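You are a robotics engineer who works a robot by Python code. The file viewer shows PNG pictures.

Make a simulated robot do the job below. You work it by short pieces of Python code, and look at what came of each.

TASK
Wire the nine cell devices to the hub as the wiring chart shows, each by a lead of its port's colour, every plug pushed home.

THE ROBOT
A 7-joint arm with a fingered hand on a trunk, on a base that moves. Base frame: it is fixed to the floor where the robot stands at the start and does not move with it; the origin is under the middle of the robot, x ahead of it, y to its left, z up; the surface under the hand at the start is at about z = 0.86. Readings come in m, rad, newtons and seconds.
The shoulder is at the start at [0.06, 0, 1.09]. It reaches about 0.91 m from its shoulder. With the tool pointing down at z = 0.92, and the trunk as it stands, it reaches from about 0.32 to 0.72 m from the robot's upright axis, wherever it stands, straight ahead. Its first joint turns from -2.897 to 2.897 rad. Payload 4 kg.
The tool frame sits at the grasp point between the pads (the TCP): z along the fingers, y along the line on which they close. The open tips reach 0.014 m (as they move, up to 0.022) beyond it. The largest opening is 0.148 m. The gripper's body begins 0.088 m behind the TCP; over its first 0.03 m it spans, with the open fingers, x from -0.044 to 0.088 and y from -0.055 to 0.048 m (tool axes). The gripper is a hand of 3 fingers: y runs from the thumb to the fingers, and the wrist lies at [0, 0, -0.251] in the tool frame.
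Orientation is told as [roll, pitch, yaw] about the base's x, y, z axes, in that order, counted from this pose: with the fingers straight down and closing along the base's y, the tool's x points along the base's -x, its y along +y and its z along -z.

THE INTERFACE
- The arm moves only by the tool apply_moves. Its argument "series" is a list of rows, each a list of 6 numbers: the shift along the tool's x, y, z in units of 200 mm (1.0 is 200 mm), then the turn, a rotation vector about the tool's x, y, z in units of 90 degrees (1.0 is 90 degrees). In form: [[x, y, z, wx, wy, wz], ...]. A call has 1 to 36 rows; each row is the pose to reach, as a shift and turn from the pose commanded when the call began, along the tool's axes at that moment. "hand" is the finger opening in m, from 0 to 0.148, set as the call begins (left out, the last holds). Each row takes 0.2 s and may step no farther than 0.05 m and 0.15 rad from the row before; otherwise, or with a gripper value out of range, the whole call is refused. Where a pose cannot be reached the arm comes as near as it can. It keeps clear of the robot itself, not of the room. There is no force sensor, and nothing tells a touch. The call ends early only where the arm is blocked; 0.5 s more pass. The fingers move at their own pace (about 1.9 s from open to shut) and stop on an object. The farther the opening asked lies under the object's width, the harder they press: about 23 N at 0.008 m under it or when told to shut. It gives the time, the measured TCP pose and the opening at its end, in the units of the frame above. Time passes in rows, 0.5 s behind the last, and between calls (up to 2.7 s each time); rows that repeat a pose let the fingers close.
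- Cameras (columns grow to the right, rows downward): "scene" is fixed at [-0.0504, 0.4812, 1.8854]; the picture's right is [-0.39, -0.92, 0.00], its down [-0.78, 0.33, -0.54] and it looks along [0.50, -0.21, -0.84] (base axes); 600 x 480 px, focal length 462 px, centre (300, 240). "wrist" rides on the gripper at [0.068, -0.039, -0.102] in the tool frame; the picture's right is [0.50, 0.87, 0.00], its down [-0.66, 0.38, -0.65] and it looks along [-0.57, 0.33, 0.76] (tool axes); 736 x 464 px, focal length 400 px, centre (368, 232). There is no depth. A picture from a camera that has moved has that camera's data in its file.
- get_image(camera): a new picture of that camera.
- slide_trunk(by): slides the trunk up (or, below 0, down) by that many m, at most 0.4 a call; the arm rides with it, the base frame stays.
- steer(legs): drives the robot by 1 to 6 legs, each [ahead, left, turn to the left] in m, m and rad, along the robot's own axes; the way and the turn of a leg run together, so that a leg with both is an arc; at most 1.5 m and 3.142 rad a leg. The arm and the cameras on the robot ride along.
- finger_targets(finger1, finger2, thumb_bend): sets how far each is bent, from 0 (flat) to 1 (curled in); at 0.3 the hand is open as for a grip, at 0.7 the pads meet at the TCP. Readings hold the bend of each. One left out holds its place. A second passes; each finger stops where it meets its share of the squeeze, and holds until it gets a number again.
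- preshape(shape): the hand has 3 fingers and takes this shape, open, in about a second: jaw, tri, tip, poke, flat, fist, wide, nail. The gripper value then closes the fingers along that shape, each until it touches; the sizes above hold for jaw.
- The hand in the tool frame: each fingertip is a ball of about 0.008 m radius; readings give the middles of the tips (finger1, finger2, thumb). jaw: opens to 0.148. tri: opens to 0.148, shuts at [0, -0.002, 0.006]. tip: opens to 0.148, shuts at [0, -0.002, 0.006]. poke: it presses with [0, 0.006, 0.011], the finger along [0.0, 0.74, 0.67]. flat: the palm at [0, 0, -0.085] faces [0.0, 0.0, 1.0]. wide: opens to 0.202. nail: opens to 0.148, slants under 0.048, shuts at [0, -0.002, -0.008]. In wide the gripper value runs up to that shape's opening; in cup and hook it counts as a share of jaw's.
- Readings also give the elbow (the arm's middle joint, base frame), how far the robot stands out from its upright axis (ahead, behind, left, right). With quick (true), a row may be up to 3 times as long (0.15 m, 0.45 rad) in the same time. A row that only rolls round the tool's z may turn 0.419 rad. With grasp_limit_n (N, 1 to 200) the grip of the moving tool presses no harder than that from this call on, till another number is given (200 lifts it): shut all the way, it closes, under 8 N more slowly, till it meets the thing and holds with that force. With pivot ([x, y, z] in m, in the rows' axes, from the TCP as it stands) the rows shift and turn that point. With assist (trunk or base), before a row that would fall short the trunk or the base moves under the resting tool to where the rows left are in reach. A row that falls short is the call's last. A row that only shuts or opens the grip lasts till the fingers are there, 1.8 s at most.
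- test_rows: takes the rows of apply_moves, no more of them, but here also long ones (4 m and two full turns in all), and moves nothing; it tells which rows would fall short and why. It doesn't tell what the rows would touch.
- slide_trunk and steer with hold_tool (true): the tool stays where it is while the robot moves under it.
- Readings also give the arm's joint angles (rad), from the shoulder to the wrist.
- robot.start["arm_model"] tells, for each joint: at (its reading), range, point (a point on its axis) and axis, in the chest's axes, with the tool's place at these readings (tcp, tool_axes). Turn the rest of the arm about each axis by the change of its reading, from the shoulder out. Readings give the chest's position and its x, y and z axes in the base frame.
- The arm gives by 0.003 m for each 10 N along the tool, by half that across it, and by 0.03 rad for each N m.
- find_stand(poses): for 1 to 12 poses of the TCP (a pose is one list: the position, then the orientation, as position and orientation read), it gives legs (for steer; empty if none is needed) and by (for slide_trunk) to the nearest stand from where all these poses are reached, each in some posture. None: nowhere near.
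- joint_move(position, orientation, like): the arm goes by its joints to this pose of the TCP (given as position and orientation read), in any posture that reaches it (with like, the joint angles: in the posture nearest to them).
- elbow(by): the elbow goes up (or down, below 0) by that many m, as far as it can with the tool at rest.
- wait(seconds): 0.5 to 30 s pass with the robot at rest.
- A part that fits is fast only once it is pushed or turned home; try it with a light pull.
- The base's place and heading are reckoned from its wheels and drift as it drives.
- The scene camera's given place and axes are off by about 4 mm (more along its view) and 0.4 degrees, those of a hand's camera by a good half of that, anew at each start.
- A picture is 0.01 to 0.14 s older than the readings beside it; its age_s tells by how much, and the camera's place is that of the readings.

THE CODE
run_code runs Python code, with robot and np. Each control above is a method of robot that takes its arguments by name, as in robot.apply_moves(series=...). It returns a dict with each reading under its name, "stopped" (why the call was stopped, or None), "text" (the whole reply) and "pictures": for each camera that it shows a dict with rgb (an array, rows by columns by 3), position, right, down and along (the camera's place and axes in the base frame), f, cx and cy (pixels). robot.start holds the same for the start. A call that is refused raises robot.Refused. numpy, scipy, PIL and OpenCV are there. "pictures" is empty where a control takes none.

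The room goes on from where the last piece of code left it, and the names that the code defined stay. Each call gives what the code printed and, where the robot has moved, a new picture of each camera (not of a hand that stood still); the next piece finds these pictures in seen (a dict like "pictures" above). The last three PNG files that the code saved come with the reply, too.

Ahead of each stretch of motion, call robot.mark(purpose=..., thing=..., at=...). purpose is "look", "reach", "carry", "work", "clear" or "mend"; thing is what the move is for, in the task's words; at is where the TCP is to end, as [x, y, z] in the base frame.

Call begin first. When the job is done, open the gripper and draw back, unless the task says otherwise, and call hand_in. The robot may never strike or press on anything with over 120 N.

Request:
begin()

```text
The code runs in /workdir/runs/start0.
t: 0.0
position: [0.4518, -0.0327, 1.1799]
orientation: [-0.002, -0.001, -0.001]
width: 0.1479
shape: jaw
bend: [0.3, 0.3, 0.3]
fingertips: [[0.0705, 0.0406, 0.0053], [-0.0705, 0.0414, 0.0055], [-0.0004, -0.0819, 0.0059]]
joint angles: [0.602, 0.11, 0.574, 1.562, -0.059, 1.487, -1.595]
elbow: [0.1252, -0.0194, 1.4204]
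trunk travel left (down, up): [-0.525, 0.065]
robot x, y, heading: [0.0008, -0.0019, 0.001]
stands out: [0.535, 0.285, 0.34, 0.261]
chest position: [-0.001, 0.0007, 1.0898]
chest axes: [[1.0, 0.0, 0.0], [0.0, 1.0, -0.0001], [0.0, 0.0001, 1.0]]
at 0 s; pictures: scene, wrist
```

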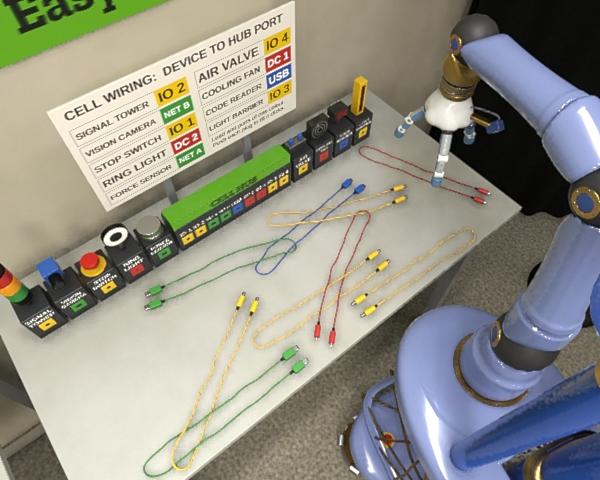

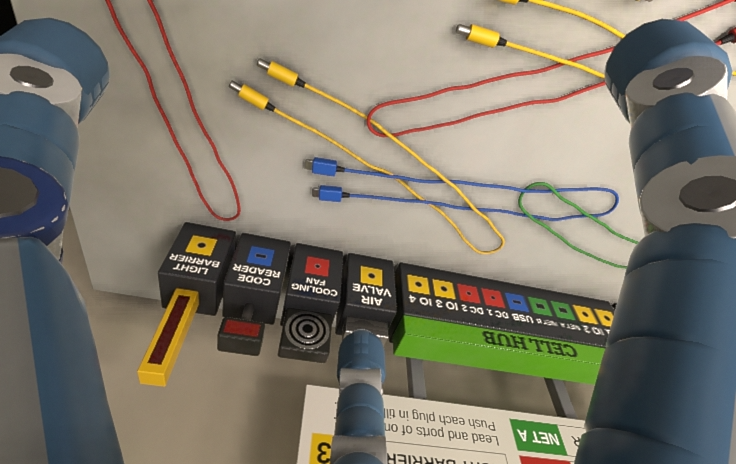

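```python
from PIL import Image
import cv2, json
S=robot.start
print(S.keys())
print(S['text'])
print(S['arm_model'])
for k,p in S['pictures'].items():
    print(k,{a:(b if a!='rgb' else b.shape) for a,b in p.items()})
sc=S['pictures']['scene']['rgb']; wr=S['pictures']['wrist']['rgb']
def crop(im,x0,y0,x1,y1,s,name):
    c=Image.fromarray(im[y0:y1,x0:x1]).resize(((x1-x0)*s,(y1-y0)*s),Image.LANCZOS); c.save(name)
crop(sc,30,0,330,220,4,'a.png')
crop(sc,0,60,400,360,3,'b.png')
crop(wr,130,180,640,464,2,'c.png')
```

```text
dict_keys(['stopped', 'text', 't', 'position', 'orientation', 'width', 'shape', 'bend', 'fingertips', 'joint angles', 'elbow', 'trunk travel left (down, up)', 'robot x, y, heading', 'stands out', 'chest position', 'chest axes', 'pictures', 'arm_model'])
t: 0.0
position: [0.4518, -0.0327, 1.1799]
orientation: [-0.002, -0.001, -0.001]
width: 0.1479
shape: jaw
bend: [0.3, 0.3, 0.3]
fingertips: [[0.0705, 0.0406, 0.0053], [-0.0705, 0.0414, 0.0055], [-0.0004, -0.0819, 0.0059]]
joint angles: [0.602, 0.11, 0.574, 1.562, -0.059, 1.487, -1.595]
elbow: [0.1252, -0.0194, 1.4204]
trunk travel left (down, up): [-0.525, 0.065]
robot x, y, heading: [0.0008, -0.0019, 0.001]
stands out: [0.535, 0.285, 0.34, 0.261]
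chest position: [-0.001, 0.0007, 1.0898]
chest axes: [[1.0, 0.0, 0.0], [0.0, 1.0, -0.0001], [0.0, 0.0001, 1.0]]
{'at': [0.60231, 0.10978, 0.57456, 1.56242, -0.05952, 1.48632, -1.59575], 'range': [[-2.86234, 2.86234], [-1.46608, 2.05949], [-2.56563, 2.56563], [0.03491, 2.56563], [-2.86234, 2.86234], [-2.00713, 2.00713], [-3.00197, 3.00197]], 'point': [[0.06, -0.0001, -0.1617], [0.06, -0.0001, 0.0002], [0.0691, -0.0063, 0.1006], [0.1267, -0.0219, 0.3314], [0.2328, -0.0268, 0.3591], [0.4519, -0.0324, 0.3406], [0.4519, -0.0324, 0.2706]], 'axis': [[0.0, 0.0001, -1.0], [0.5666, 0.824, 0.0001], [0.0903, -0.0622, 0.994], [0.0305, 0.9978, 0.0596], [0.9962, -0.0255, -0.0838], [0.0256, 0.9997, 0.0004], [0.0006, 0.0004, -1.0]], 'slides': [False, False, False, False, False, False, False], 'tcp': [0.452, -0.0323, 0.09], 'tool_axes': [[-1.0, 0.0007, -0.0006], [0.0007, 1.0, 0.0004], [0.0006, 0.0004, -1.0]]}
scene {'position': array([-0.0504,  0.4812,  1.8854]), 'right': array([-0.3875, -0.9219,  0.    ]), 'down': array([-0.7772,  0.3267, -0.5377]), 'along': array([ 0.4957, -0.2084, -0.8431]), 'f': 462.2, 'cx': 300.0, 'cy': 240.0, 'age_s': 0.101, 'rgb': (480, 600, 3)}
wrist {'position': array([ 0.3838, -0.0721,  1.2797]), 'right': array([-4.986e-01,  8.669e-01, -7.000e-04]), 'down': array([0.6557, 0.3777, 0.6538]), 'along': array([ 0.567 ,  0.3254, -0.7567]), 'f': 400.5, 'cx': 368.0, 'cy': 232.0, 'age_s': 0.023, 'rgb': (464, 736, 3)}
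at 0 s; pictures: a.png, b.png, c.png
```

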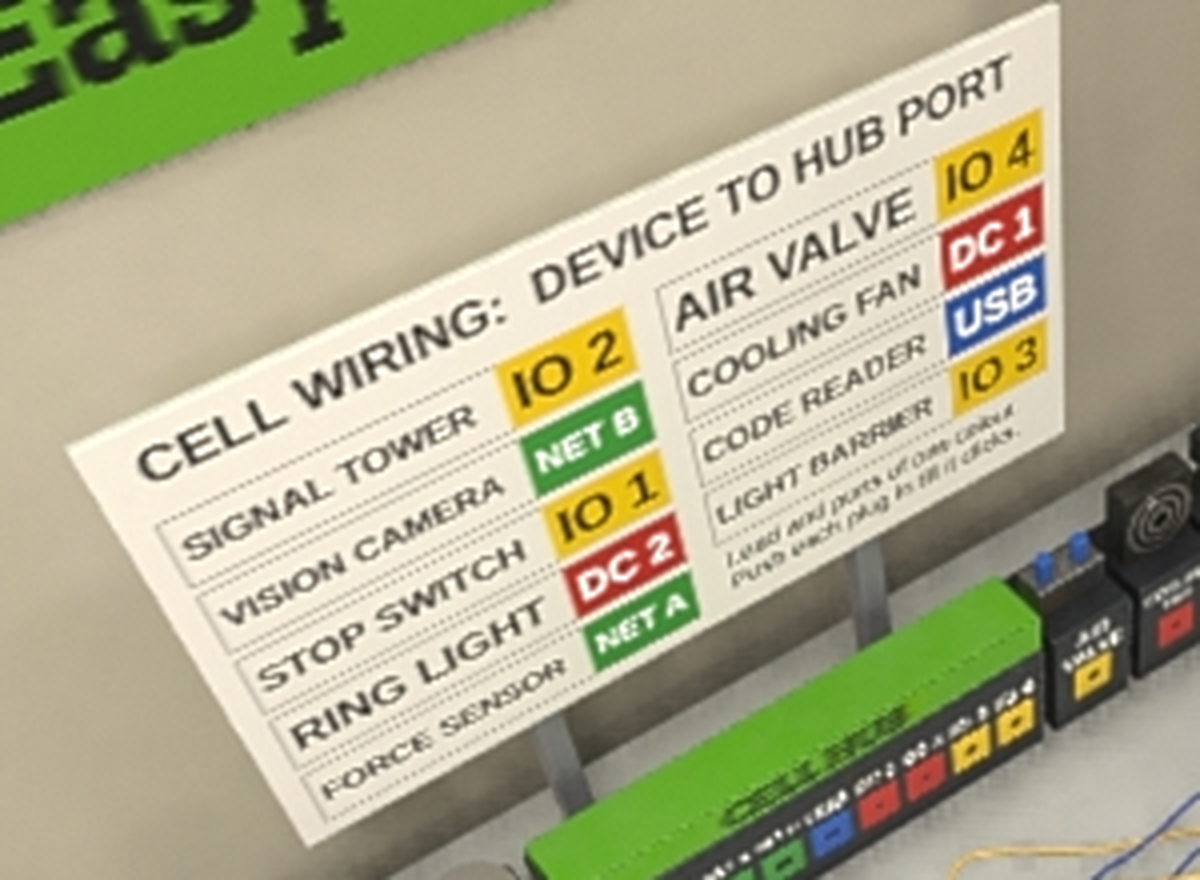

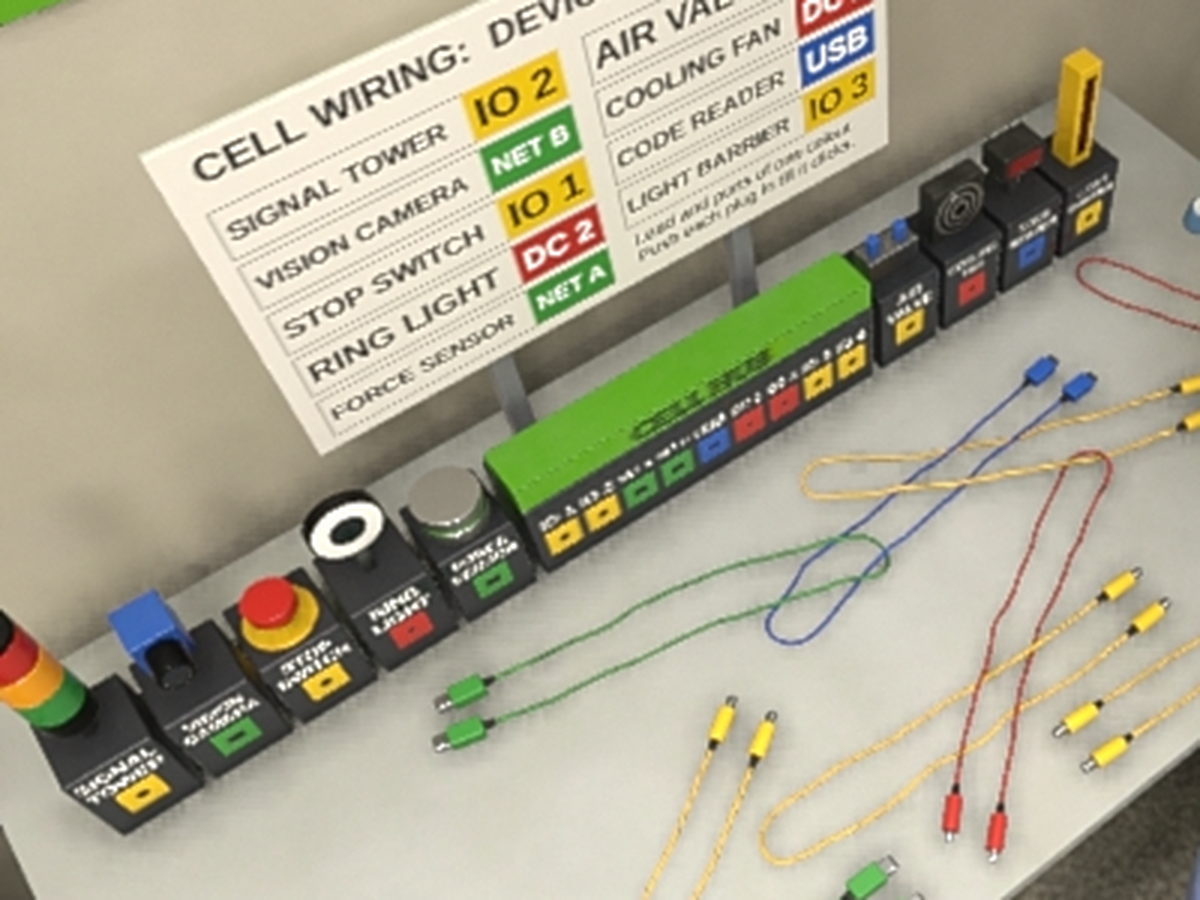

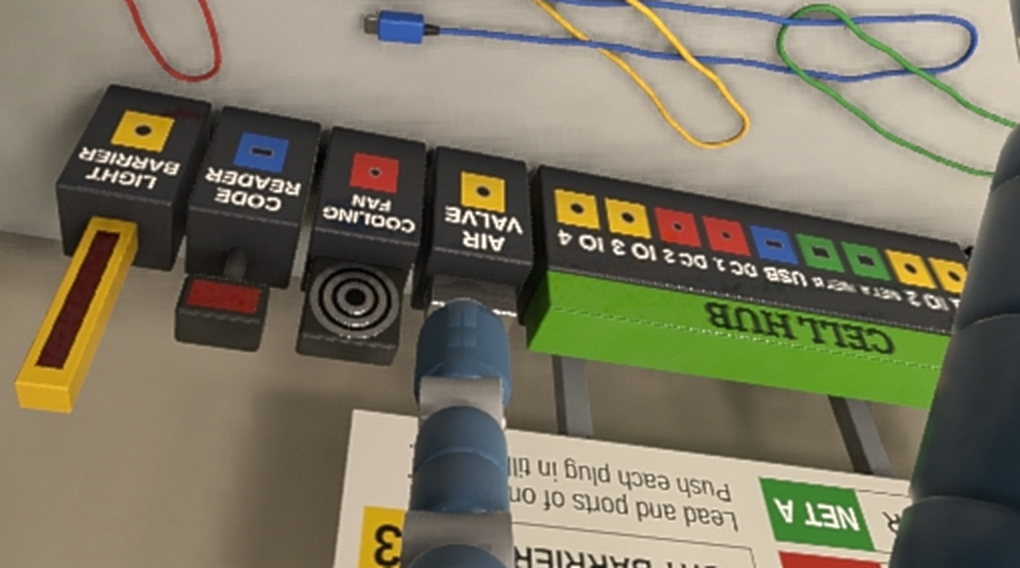

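```python
def ray(p,u,v):
    d=p['along']+p['right']*(u-p['cx'])/p['f']+p['down']*(v-p['cy'])/p['f']
    return np.array(p['position']),d/np.linalg.norm(d)
def onz(p,u,v,z):
    o,d=ray(p,u,v); return o+d*(z-o[2])/d[2]
def proj(p,X):
    X=np.asarray(X,float)-p['position']; z=X@p['along']
    return np.stack([p['cx']+p['f']*(X@p['right'])/z,p['cy']+p['f']*(X@p['down'])/z],-1)
def tri(obs):
    A=np.zeros((3,3));b=np.zeros(3)
    for p,u,v in obs:
        o,d=ray(p,u,v);M=np.eye(3)-np.outer(d,d);A+=M;b+=M@o
    X=np.linalg.solve(A,b)
    return X,[np.round(proj(p,X)-[u,v],1) for p,u,v in obs]
def topview(p,z,x0,x1,y0,y1,res,name=None,grid=0.1):
    xs=np.arange(x1,x0,-res);ys=np.arange(y1,y0,-res)
    Y,X=np.meshgrid(ys,xs)
    uv=proj(p,np.stack([X,Y,np.full_like(X,z)],-1)).astype(np.float32)
    im=cv2.remap(p['rgb'],uv[...,0],uv[...,1],cv2.INTER_CUBIC)
    if grid:
        for x in np.arange(np.ceil(x0/grid)*grid,x1,grid):
            r=int((x1-x)/res);cv2.line(im,(0,r),(12,r),(255,0,255),1);cv2.putText(im,'%.2f'%x,(14,r+4),0,0.4,(255,0,255),1)
            for y in np.arange(np.ceil(y0/grid)*grid,y1,grid):
                cv2.drawMarker(im,(int((y1-y)/res),r),(255,0,255),0,5,1)
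        for y in np.arange(np.ceil(y0/grid)*grid,y1,grid):
            c=int((y1-y)/res);cv2.line(im,(c,0),(c,12),(255,0,255),1);cv2.putText(im,'%.2f'%y,(c-14,24),0,0.4,(255,0,255),1)
    if name: Image.fromarray(im).save(name)
    return im
P0=S['pictures']['scene'];W0=S['pictures']['wrist']
# average several scene pictures
ims=[robot.get_image(camera='scene')['pictures']['scene']['rgb'].astype(float) for i in range(6)]
P0a=dict(P0);P0a['rgb']=np.mean(ims,0).astype(np.uint8)
ims=[robot.get_image(camera='wrist')['pictures']['wrist']['rgb'].astype(float) for i in range(6)]
W0a=dict(W0);W0a['rgb']=np.mean(ims,0).astype(np.uint8)
topview(P0a,0.865,0.15,0.95,-0.45,0.95,0.001,'a.png')
topview(W0a,0.865,0.3,0.9,-0.45,0.45,0.001,'b.png')
```

```text
at 0 s; pictures: a.png, b.png
```

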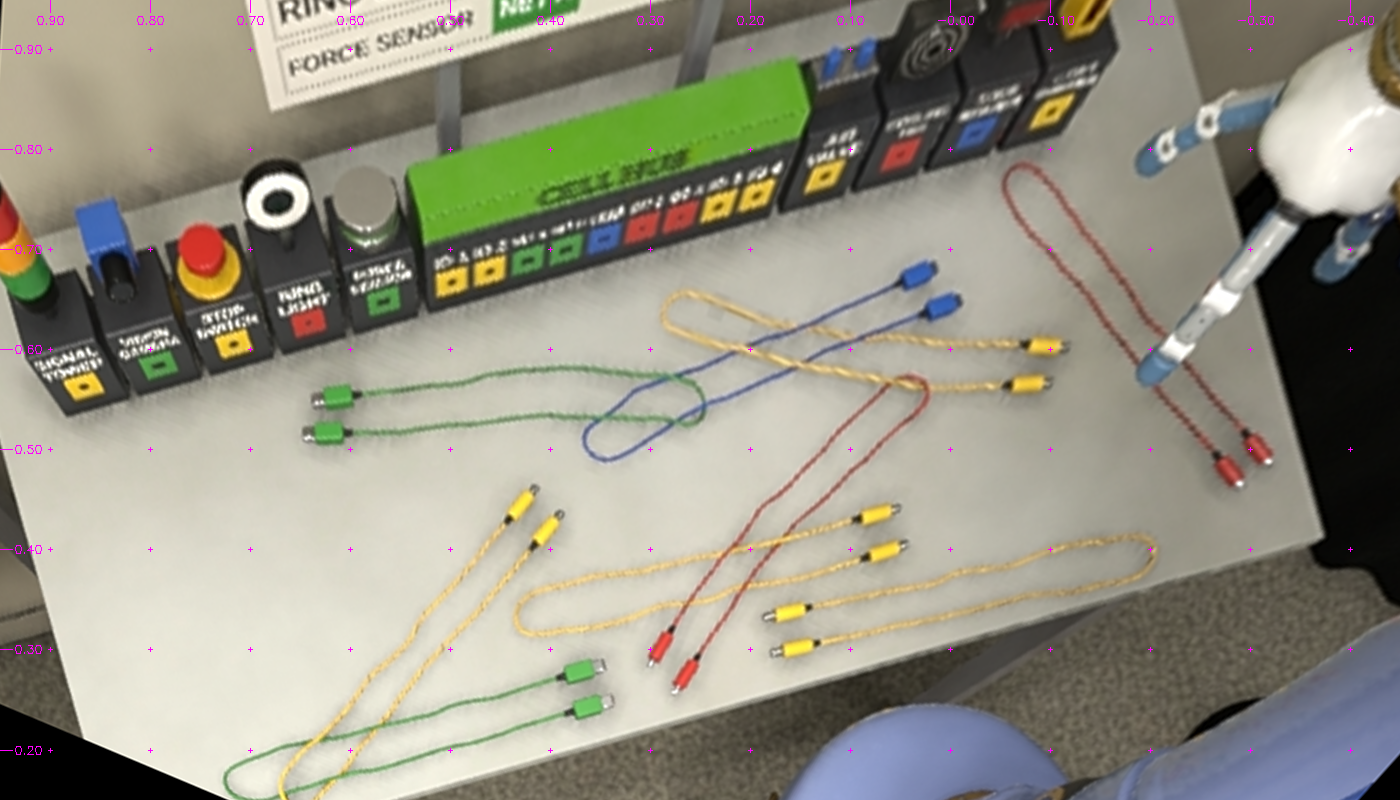

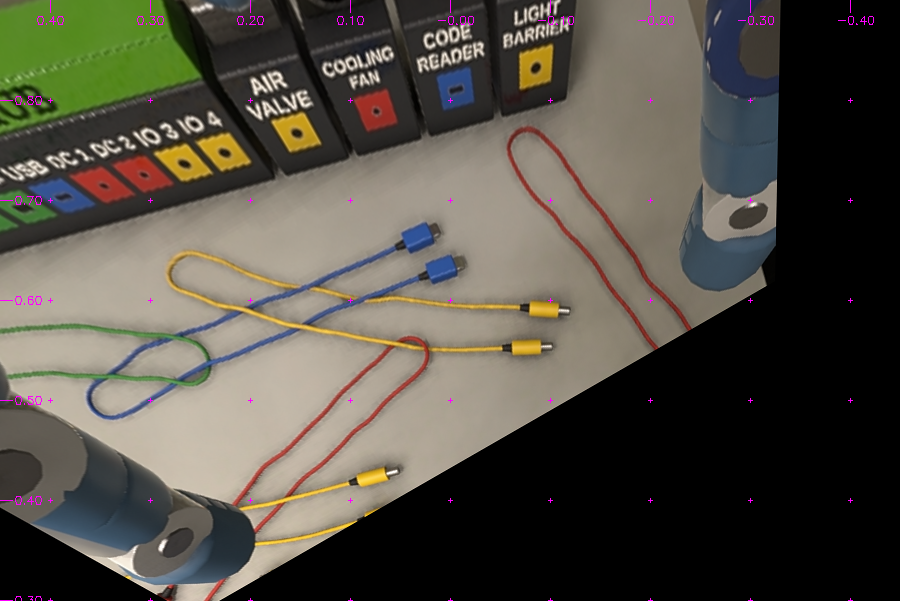

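```python
def crop(im,x0,y0,x1,y1,s,name,tick=10):
    c=np.array(Image.fromarray(im[y0:y1,x0:x1]).resize(((x1-x0)*s,(y1-y0)*s),Image.BICUBIC))
    if tick:
        for x in range((x0//tick+1)*tick,x1,tick):
            X=int((x-x0+0.5)*s);cv2.line(c,(X,0),(X,6),(255,0,255),1)
            if x%(2*tick)==0: cv2.putText(c,str(x),(X-12,18),0,0.4,(255,0,255),1)
        for y in range((y0//tick+1)*tick,y1,tick):
            Y=int((y-y0+0.5)*s);cv2.line(c,(0,Y),(6,Y),(255,0,255),1)
            if y%(2*tick)==0: cv2.putText(c,str(y),(8,Y+4),0,0.4,(255,0,255),1)
    if name: Image.fromarray(c).save(name)
    return c
crop(P0a['rgb'],380,0,540,200,6,'a.png')
crop(W0a['rgb'],215,45,385,215,6,'b.png')
crop(W0a['rgb'],150,210,430,340,5,'c.png')
```

```text
at 0 s; pictures: a.png, b.png, c.png
```

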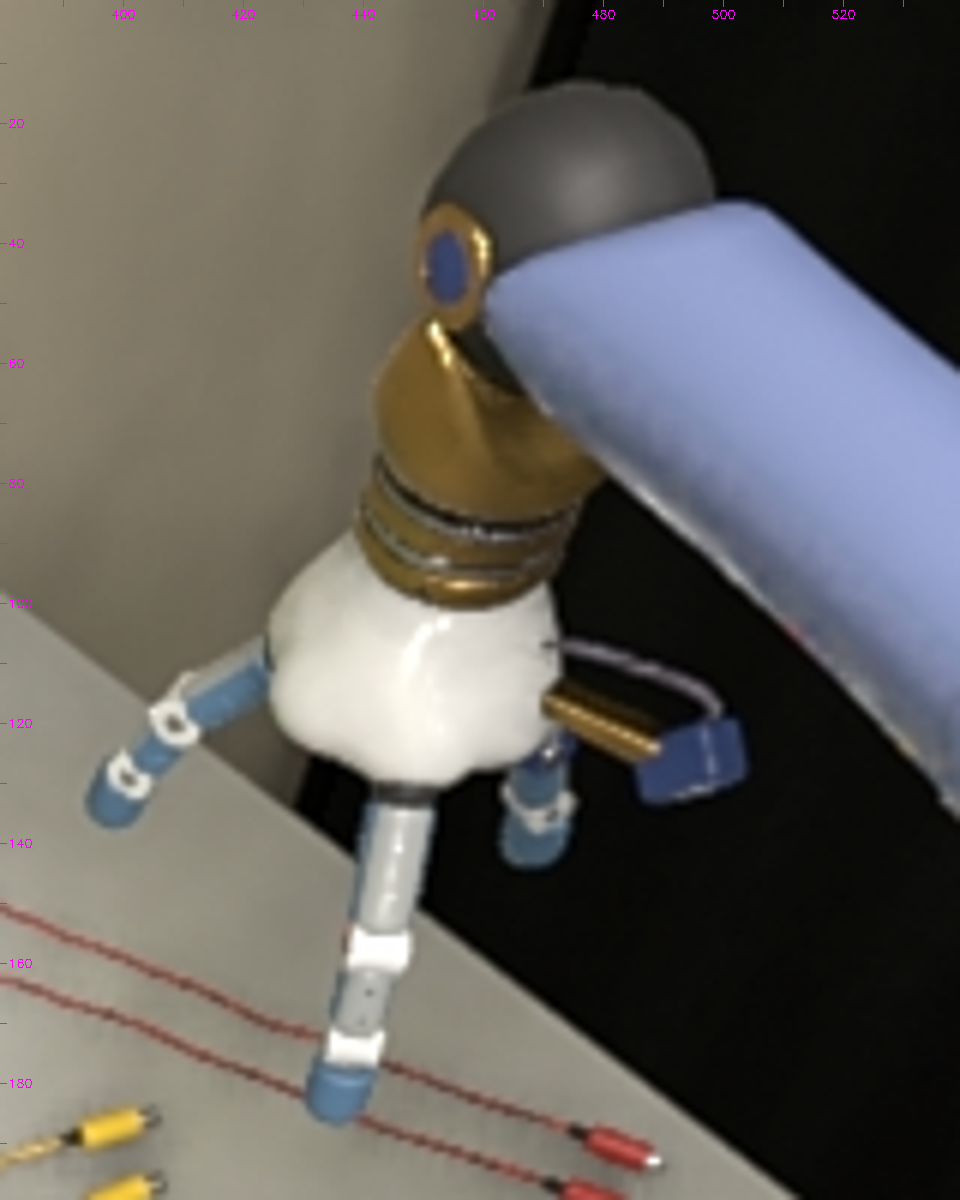

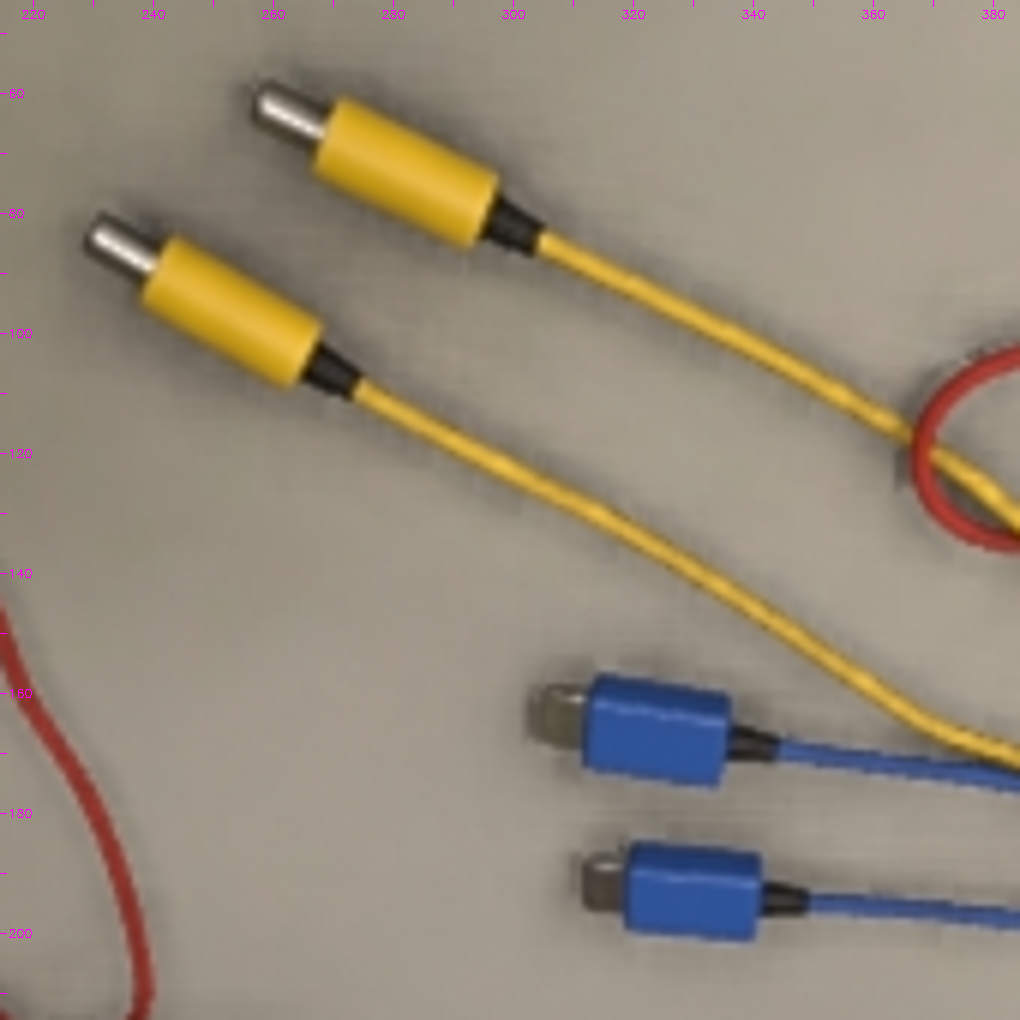

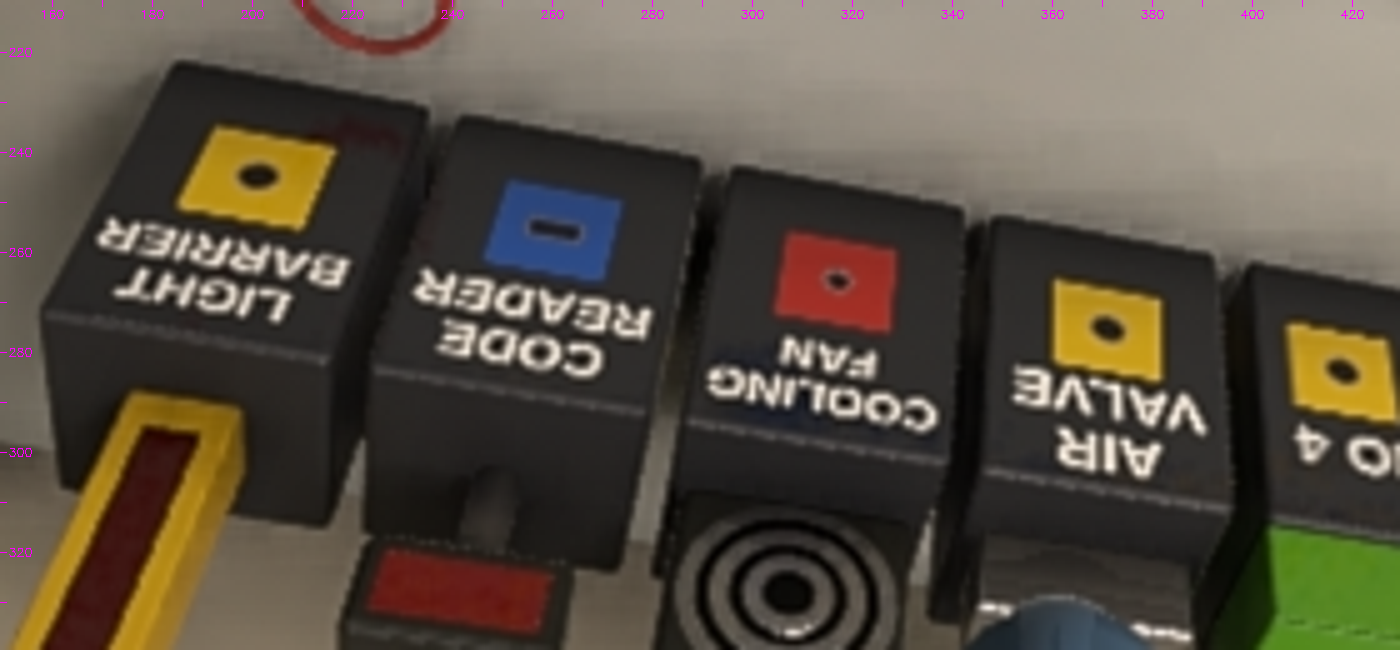

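```python
def cmask(im,col):
    f=im.astype(float);R,G,B=f[...,0],f[...,1],f[...,2]
    if col=='y': return (R>110)&(G>0.62*R)&(B<0.5*R)&(G<1.0*R)
    if col=='r': return (R>70)&(G<0.5*R)&(B<0.5*R)
    if col=='b': return (B>70)&(R<0.55*B)&(G<0.72*B)
    if col=='g': return (G>60)&(R<0.72*G)&(B<0.75*G)
from scipy import ndimage as ndi
def blobs(p,col,op=3,amin=30,amax=5000):
    m=ndi.binary_fill_holes(cmask(p['rgb'],col)) if False else cmask(p['rgb'],col)
    m=ndi.binary_closing(m,np.ones((2,2)))
    l,n=ndi.label(m);out=[]
    for i,s in enumerate(ndi.find_objects(l)):
        mm=l[s]==i+1
        h=ndi.binary_fill_holes(mm)
        if h.sum()<2*mm.sum(): mm=h
        mm=ndi.binary_opening(mm,np.ones((op,op)))
        l2,n2=ndi.label(mm)
        for j in range(n2):
            yy,xx=np.nonzero(l2==j+1)
            if amin<=len(xx)<=amax: out.append((round(xx.mean()+s[1].start,1),round(yy.mean()+s[0].start,1),len(xx)))
    return out
for c in 'yrgb':
    print(c,'scene',[tuple(map(float,b)) for b in blobs(P0a,c,3,20,400)]);print(c,'wrist',[tuple(map(float,b)) for b in blobs(W0a,c,7,100,1000)])
crop(P0a['rgb'],270,90,390,200,9,'a.png')
crop(P0a['rgb'],0,200,240,350,6,'b.png')
```

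```text
y scene [(452.7, 68.3, 241.0), (357.3, 93.9, 357.0), (279.3, 91.5, 299.0), (362.4, 131.9, 55.0), (302.5, 168.4, 75.0), (278.1, 183.1, 168.0), (397.9, 187.6, 44.0), (594.7, 196.6, 47.0), (596.4, 208.6, 52.0), (573.9, 196.4, 28.0), (399.2, 199.2, 49.0), (586.7, 215.4, 30.0), (200.4, 230.5, 99.0), (187.5, 238.4, 102.0), (372.5, 254.9, 56.0), (94.7, 268.7, 233.0), (382.2, 265.2, 54.0), (11.5, 287.8, 219.0), (108.1, 286.8, 121.0), (359.8, 298.3, 57.0), (240.2, 300.9, 61.0), (253.5, 306.2, 62.0), (369.3, 310.0, 61.0), (47.1, 323.9, 138.0), (597.7, 371.9, 47.0)]
y wrist [(483.4, 35.9, 478.0), (282.0, 73.5, 424.0), (252.9, 96.6, 385.0), (201.1, 245.3, 407.0), (370.9, 275.6, 340.0), (417.8, 284.1, 320.0), (443.4, 288.9, 303.0), (585.0, 314.5, 245.0), (605.0, 317.5, 184.0), (317.6, 444.7, 341.0)]
r scene [(277.5, 59.0, 331.0), (341.0, 113.6, 28.0), (185.8, 140.9, 338.0), (323.5, 155.4, 47.0), (260.9, 193.5, 68.0), (482.4, 191.1, 30.0), (249.4, 200.5, 70.0), (478.2, 199.8, 35.0), (89.2, 260.9, 263.0), (136.8, 269.2, 97.0), (5.9, 279.0, 146.0), (317.0, 330.6, 53.0), (331.8, 337.1, 52.0), (387.5, 436.5, 22.0)]
r wrist [(316.8, 266.1, 402.0), (468.4, 293.5, 315.0), (492.4, 297.6, 303.0), (241.7, 327.9, 406.0)]
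g scene [(57.5, 11.0, 57.0), (189.9, 155.1, 307.0), (219.3, 219.0, 198.0), (163.9, 252.9, 106.0), (19.3, 295.1, 177.0), (155.6, 290.0, 87.0), (78.2, 305.0, 140.0), (155.1, 303.6, 93.0), (288.3, 353.9, 92.0), (297.6, 366.6, 95.0)]
g wrist [(539.5, 306.0, 275.0), (562.4, 310.5, 275.0)]
b scene [(500.5, 124.0, 24.0), (492.6, 126.8, 58.0), (299.4, 136.3, 22.0), (290.5, 141.5, 22.0), (343.3, 143.3, 47.0), (346.4, 183.3, 47.0), (359.0, 188.6, 49.0), (584.9, 202.4, 165.0), (237.5, 207.7, 75.0), (47.7, 268.3, 303.0), (595.6, 303.7, 361.0), (518.7, 473.3, 81.0)]
b wrist [(324.0, 166.5, 331.0), (329.9, 193.2, 304.0), (260.2, 256.0, 409.0), (516.1, 302.0, 266.0)]
at 0 s; pictures: a.png, b.png
```

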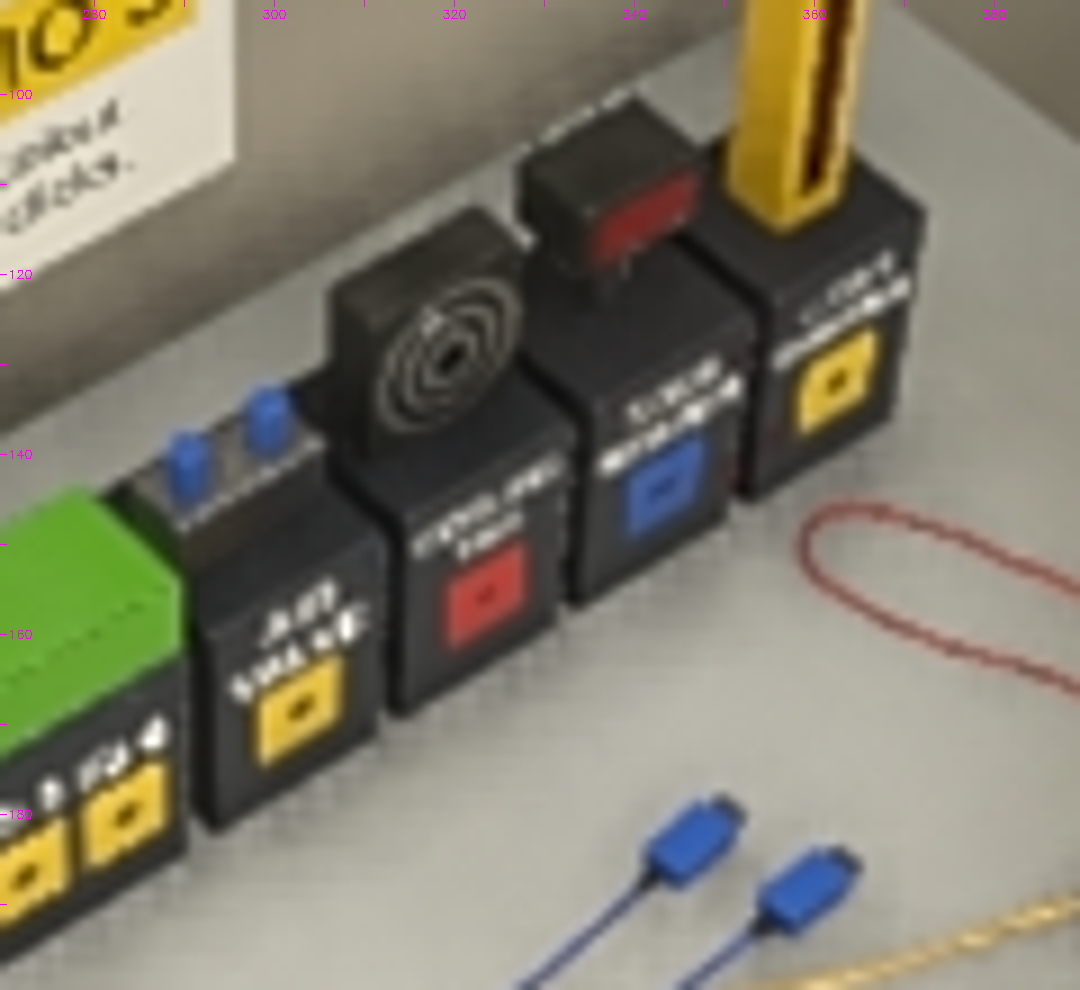

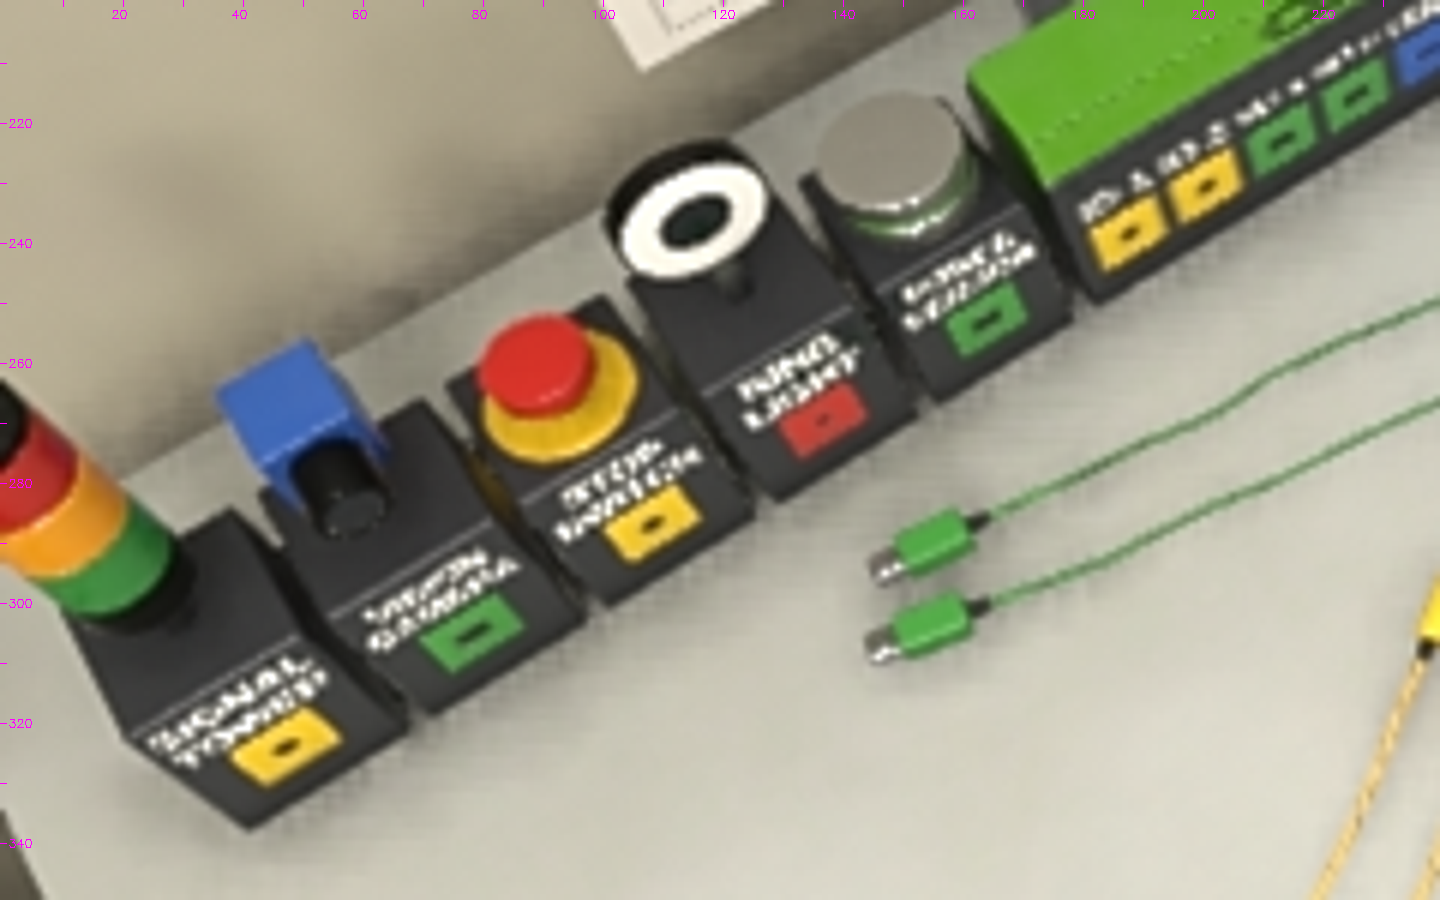

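```python
np.set_printoptions(precision=4,suppress=True,linewidth=150)
pairs={'LB':((362.4,131.9),(201.1,245.3)),'CR':((343.3,143.5),(260.2,255.6)),'CF':((323.5,155.4),(316.8,265.8)),'AV':((302.7,168.4),(370.9,275.4)),
'IO4':((283.3,180.0),(417.8,283.8)),'IO3':((272.2,186.7),(443.4,288.7)),'DC2':((260.9,193.5),(468.4,293.3)),'DC1':((249.4,200.5),(492.4,297.5)),'USB':((237.5,207.7),(516.1,301.8)),
'NB':((225.4,215.2),(539.5,306)),'NA':((213,222.7),(562.4,310.3)),'IO2':((200.4,230.5),(585,314.5)),
'pY1':((397.9,187.6),(252.9,96.6)),'pY2':((399.2,199.2),(282,73.5)),'pB1':((346.4,183.3),(329.9,193.2)),'pB2':((359,188.6),(324,166.5)),'pY3':((372.5,254.9),(483.4,35.9)),
'c1':((352.7,145.3),(235.2,231)),'c2':((333.5,157),(289.5,241)),'c3':((314,169.3),(342.5,250.5)),'c4':((293.3,182),(392,260)),
'top':((372.3,113),(158.5,271.5))}
for k,(a,b) in pairs.items():
    X,e=tri([(P0,a[0]+.5,a[1]+.5),(W0,b[0]+.5,b[1]+.5)]);print(k,X,e)
```

```text
LB [ 0.8098 -0.0845  0.8912] [array([0., 1.]), array([-1.5,  1.8])]
CR [ 0.7865 -0.01    0.8938] [array([0.1, 1.1]), array([-1.4,  2. ])]
CF [0.7637 0.0638 0.8967] [array([0.2, 1.2]), array([-1.3,  2.2])]
AV [0.7422 0.1376 0.897 ] [array([0.2, 1. ]), array([-1. ,  1.8])]
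IO4 [0.7229 0.2037 0.8984] [array([0.3, 1.1]), array([-1. ,  1.9])]
IO3 [0.7119 0.2406 0.8997] [array([0.3, 1. ]), array([-0.9,  1.8])]
DC2 [0.701  0.2773 0.9007] [array([0.3, 1. ]), array([-0.9,  1.8])]
DC1 [0.6907 0.3137 0.9007] [array([0.3, 1. ]), array([-0.8,  1.7])]
USB [0.6805 0.3505 0.9008] [array([0.3, 1. ]), array([-0.8,  1.7])]
NB [0.6699 0.3874 0.901 ] [array([0.3, 0.9]), array([-0.7,  1.5])]
NA [0.6595 0.4242 0.9014] [array([0.3, 0.8]), array([-0.6,  1.4])]
IO2 [0.6488 0.461  0.9019] [array([0.3, 0.7]), array([-0.5,  1.2])]
pY1 [ 0.5945 -0.0921  0.8686] [array([0.9, 1.3]), array([-0.7,  4.4])]
pY2 [ 0.5554 -0.0741  0.8717] [array([1.1, 1.3]), array([-0.5,  4.9])]
pB1 [0.6674 0.0338 0.8652] [array([0.5, 1.3]), array([-1.2,  2.9])]
pB2 [0.635  0.0101 0.8669] [array([0.7, 1.4]), array([-1.2,  3.3])]
pY3 [0.4256 0.0772 0.8748] [array([1.1, 1. ]), array([-0.8,  4.3])]
c1 [ 0.7989 -0.0511  0.8561] [array([0.2, 1.5]), array([-1.9,  2.8])]
c2 [0.778  0.0225 0.8567] [array([0.3, 1.6]), array([-1.6,  2.8])]
c3 [0.7541 0.0961 0.8597] [array([0.4, 1.6]), array([-1.5,  2.8])]
c4 [0.7345 0.1692 0.8591] [array([0.4, 1.4]), array([-1.2,  2.5])]
top [ 0.8237 -0.117   0.9422] [array([-0.1,  0.9]), array([-1.8,  1.6])]
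at 0 s; pictures: none, as the robot has not moved
```

```python
robot.mark(purpose='reach',thing='blue lead plug',at=[0.667,0.034,0.87])
r=robot.finger_targets(finger1=0.58,finger2=0.58,thumb_bend=1.0)
print(r['text'])
def avgimg(cam,n=4):
    ps=[robot.get_image(camera=cam)['pictures'][cam] for i in range(n)]
    p=dict(ps[-1]);p['rgb']=np.mean([q['rgb'].astype(float) for q in ps],0).round().astype(np.uint8);return p
P1=avgimg('scene');W1=avgimg('wrist')
crop(P1['rgb'],400,80,520,190,8,'a.png')
```

```text
t: 1.3
position: [0.4518, -0.0327, 1.1799]
orientation: [-0.002, -0.001, -0.001]
width: 0.0264
shape: fingers
bend: [0.52, 0.52, 0.71]
fingertips: [[0.0347, 0.0193, 0.0097], [-0.0343, 0.0198, 0.0108], [0.0005, 0.0036, -0.004]]
joint angles: [0.602, 0.11, 0.574, 1.562, -0.059, 1.487, -1.595]
elbow: [0.1252, -0.0194, 1.4204]
trunk travel left (down, up): [-0.525, 0.065]
robot x, y, heading: [0.0008, -0.0019, 0.001]
stands out: [0.518, 0.285, 0.34, 0.261]
chest position: [-0.001, 0.0007, 1.0898]
chest axes: [[1.0, 0.0, 0.0], [0.0, 1.0, -0.0001], [0.0, 0.0001, 1.0]]
at 1 s; pictures: scene, wrist, a.png
```

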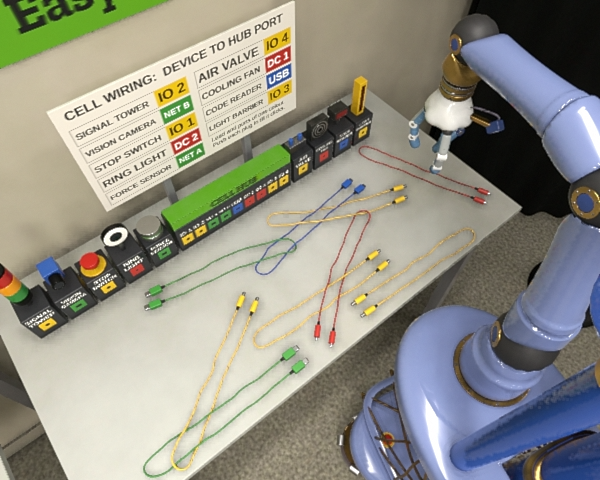

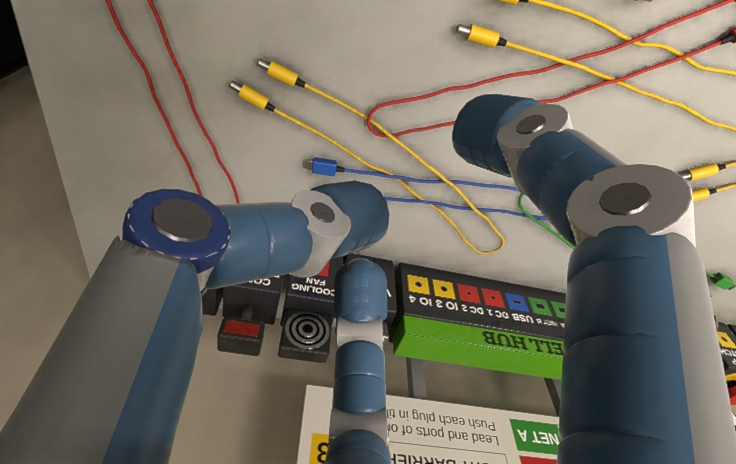

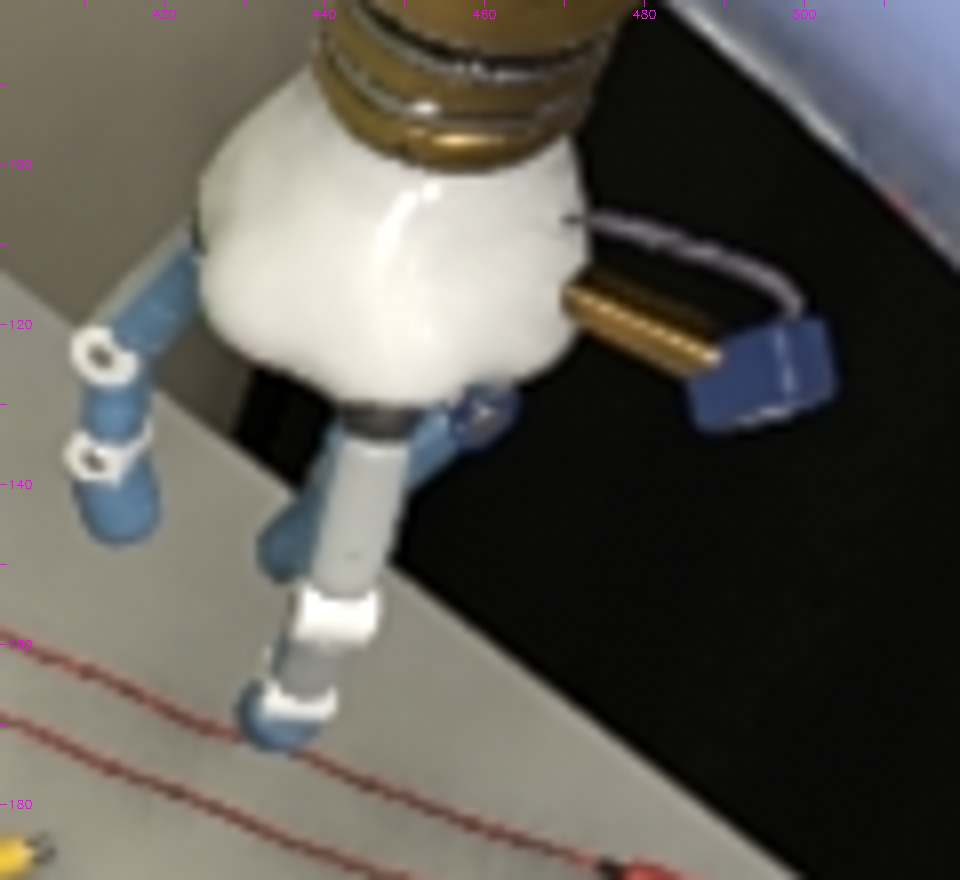

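```python
r=robot.get_image(camera='wrist');print(r['text']);print(r.keys())
Image.fromarray(W1['rgb']).resize((1472,928),Image.BICUBIC).save('a.png')
```

```text
taken
dict_keys(['stopped', 'text', 'taken', 'pictures'])
at 1 s; pictures: a.png
```

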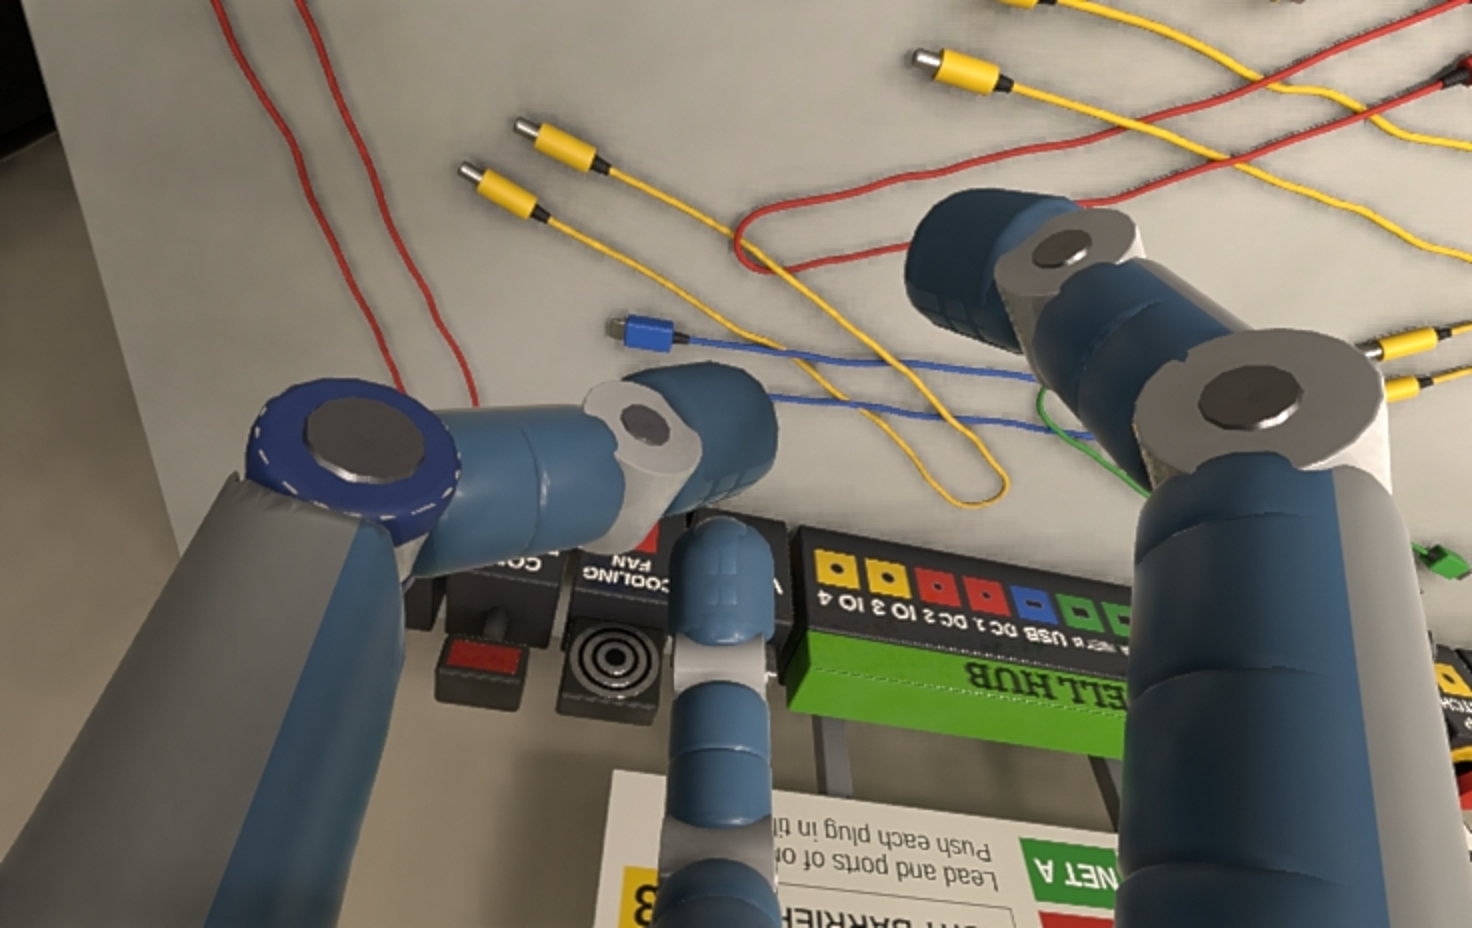

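```python
r=robot.wait(seconds=0.5);print(r['text'])
P2=avgimg('scene');W2=avgimg('wrist')
crop(P2['rgb'],400,80,520,190,8,'a.png')
Image.fromarray(W2['rgb']).resize((1472,928),Image.BICUBIC).save('b.png')
```

```text
t: 1.8
position: [0.4518, -0.0327, 1.1799]
orientation: [-0.002, -0.001, -0.001]
width: 0.0345
shape: fingers
bend: [0.57, 0.57, 1.0]
fingertips: [[0.0281, 0.0164, 0.0056], [-0.0289, 0.0155, 0.0062], [-0.0006, 0.0284, -0.0329]]
joint angles: [0.602, 0.11, 0.574, 1.562, -0.059, 1.487, -1.595]
elbow: [0.1252, -0.0194, 1.4204]
trunk travel left (down, up): [-0.525, 0.065]
robot x, y, heading: [0.0008, -0.0019, 0.001]
stands out: [0.517, 0.285, 0.34, 0.261]
chest position: [-0.001, 0.0007, 1.0898]
chest axes: [[1.0, 0.0, 0.0], [0.0, 1.0, -0.0001], [0.0, 0.0001, 1.0]]
at 2 s; pictures: scene, wrist, a.png, b.png
```

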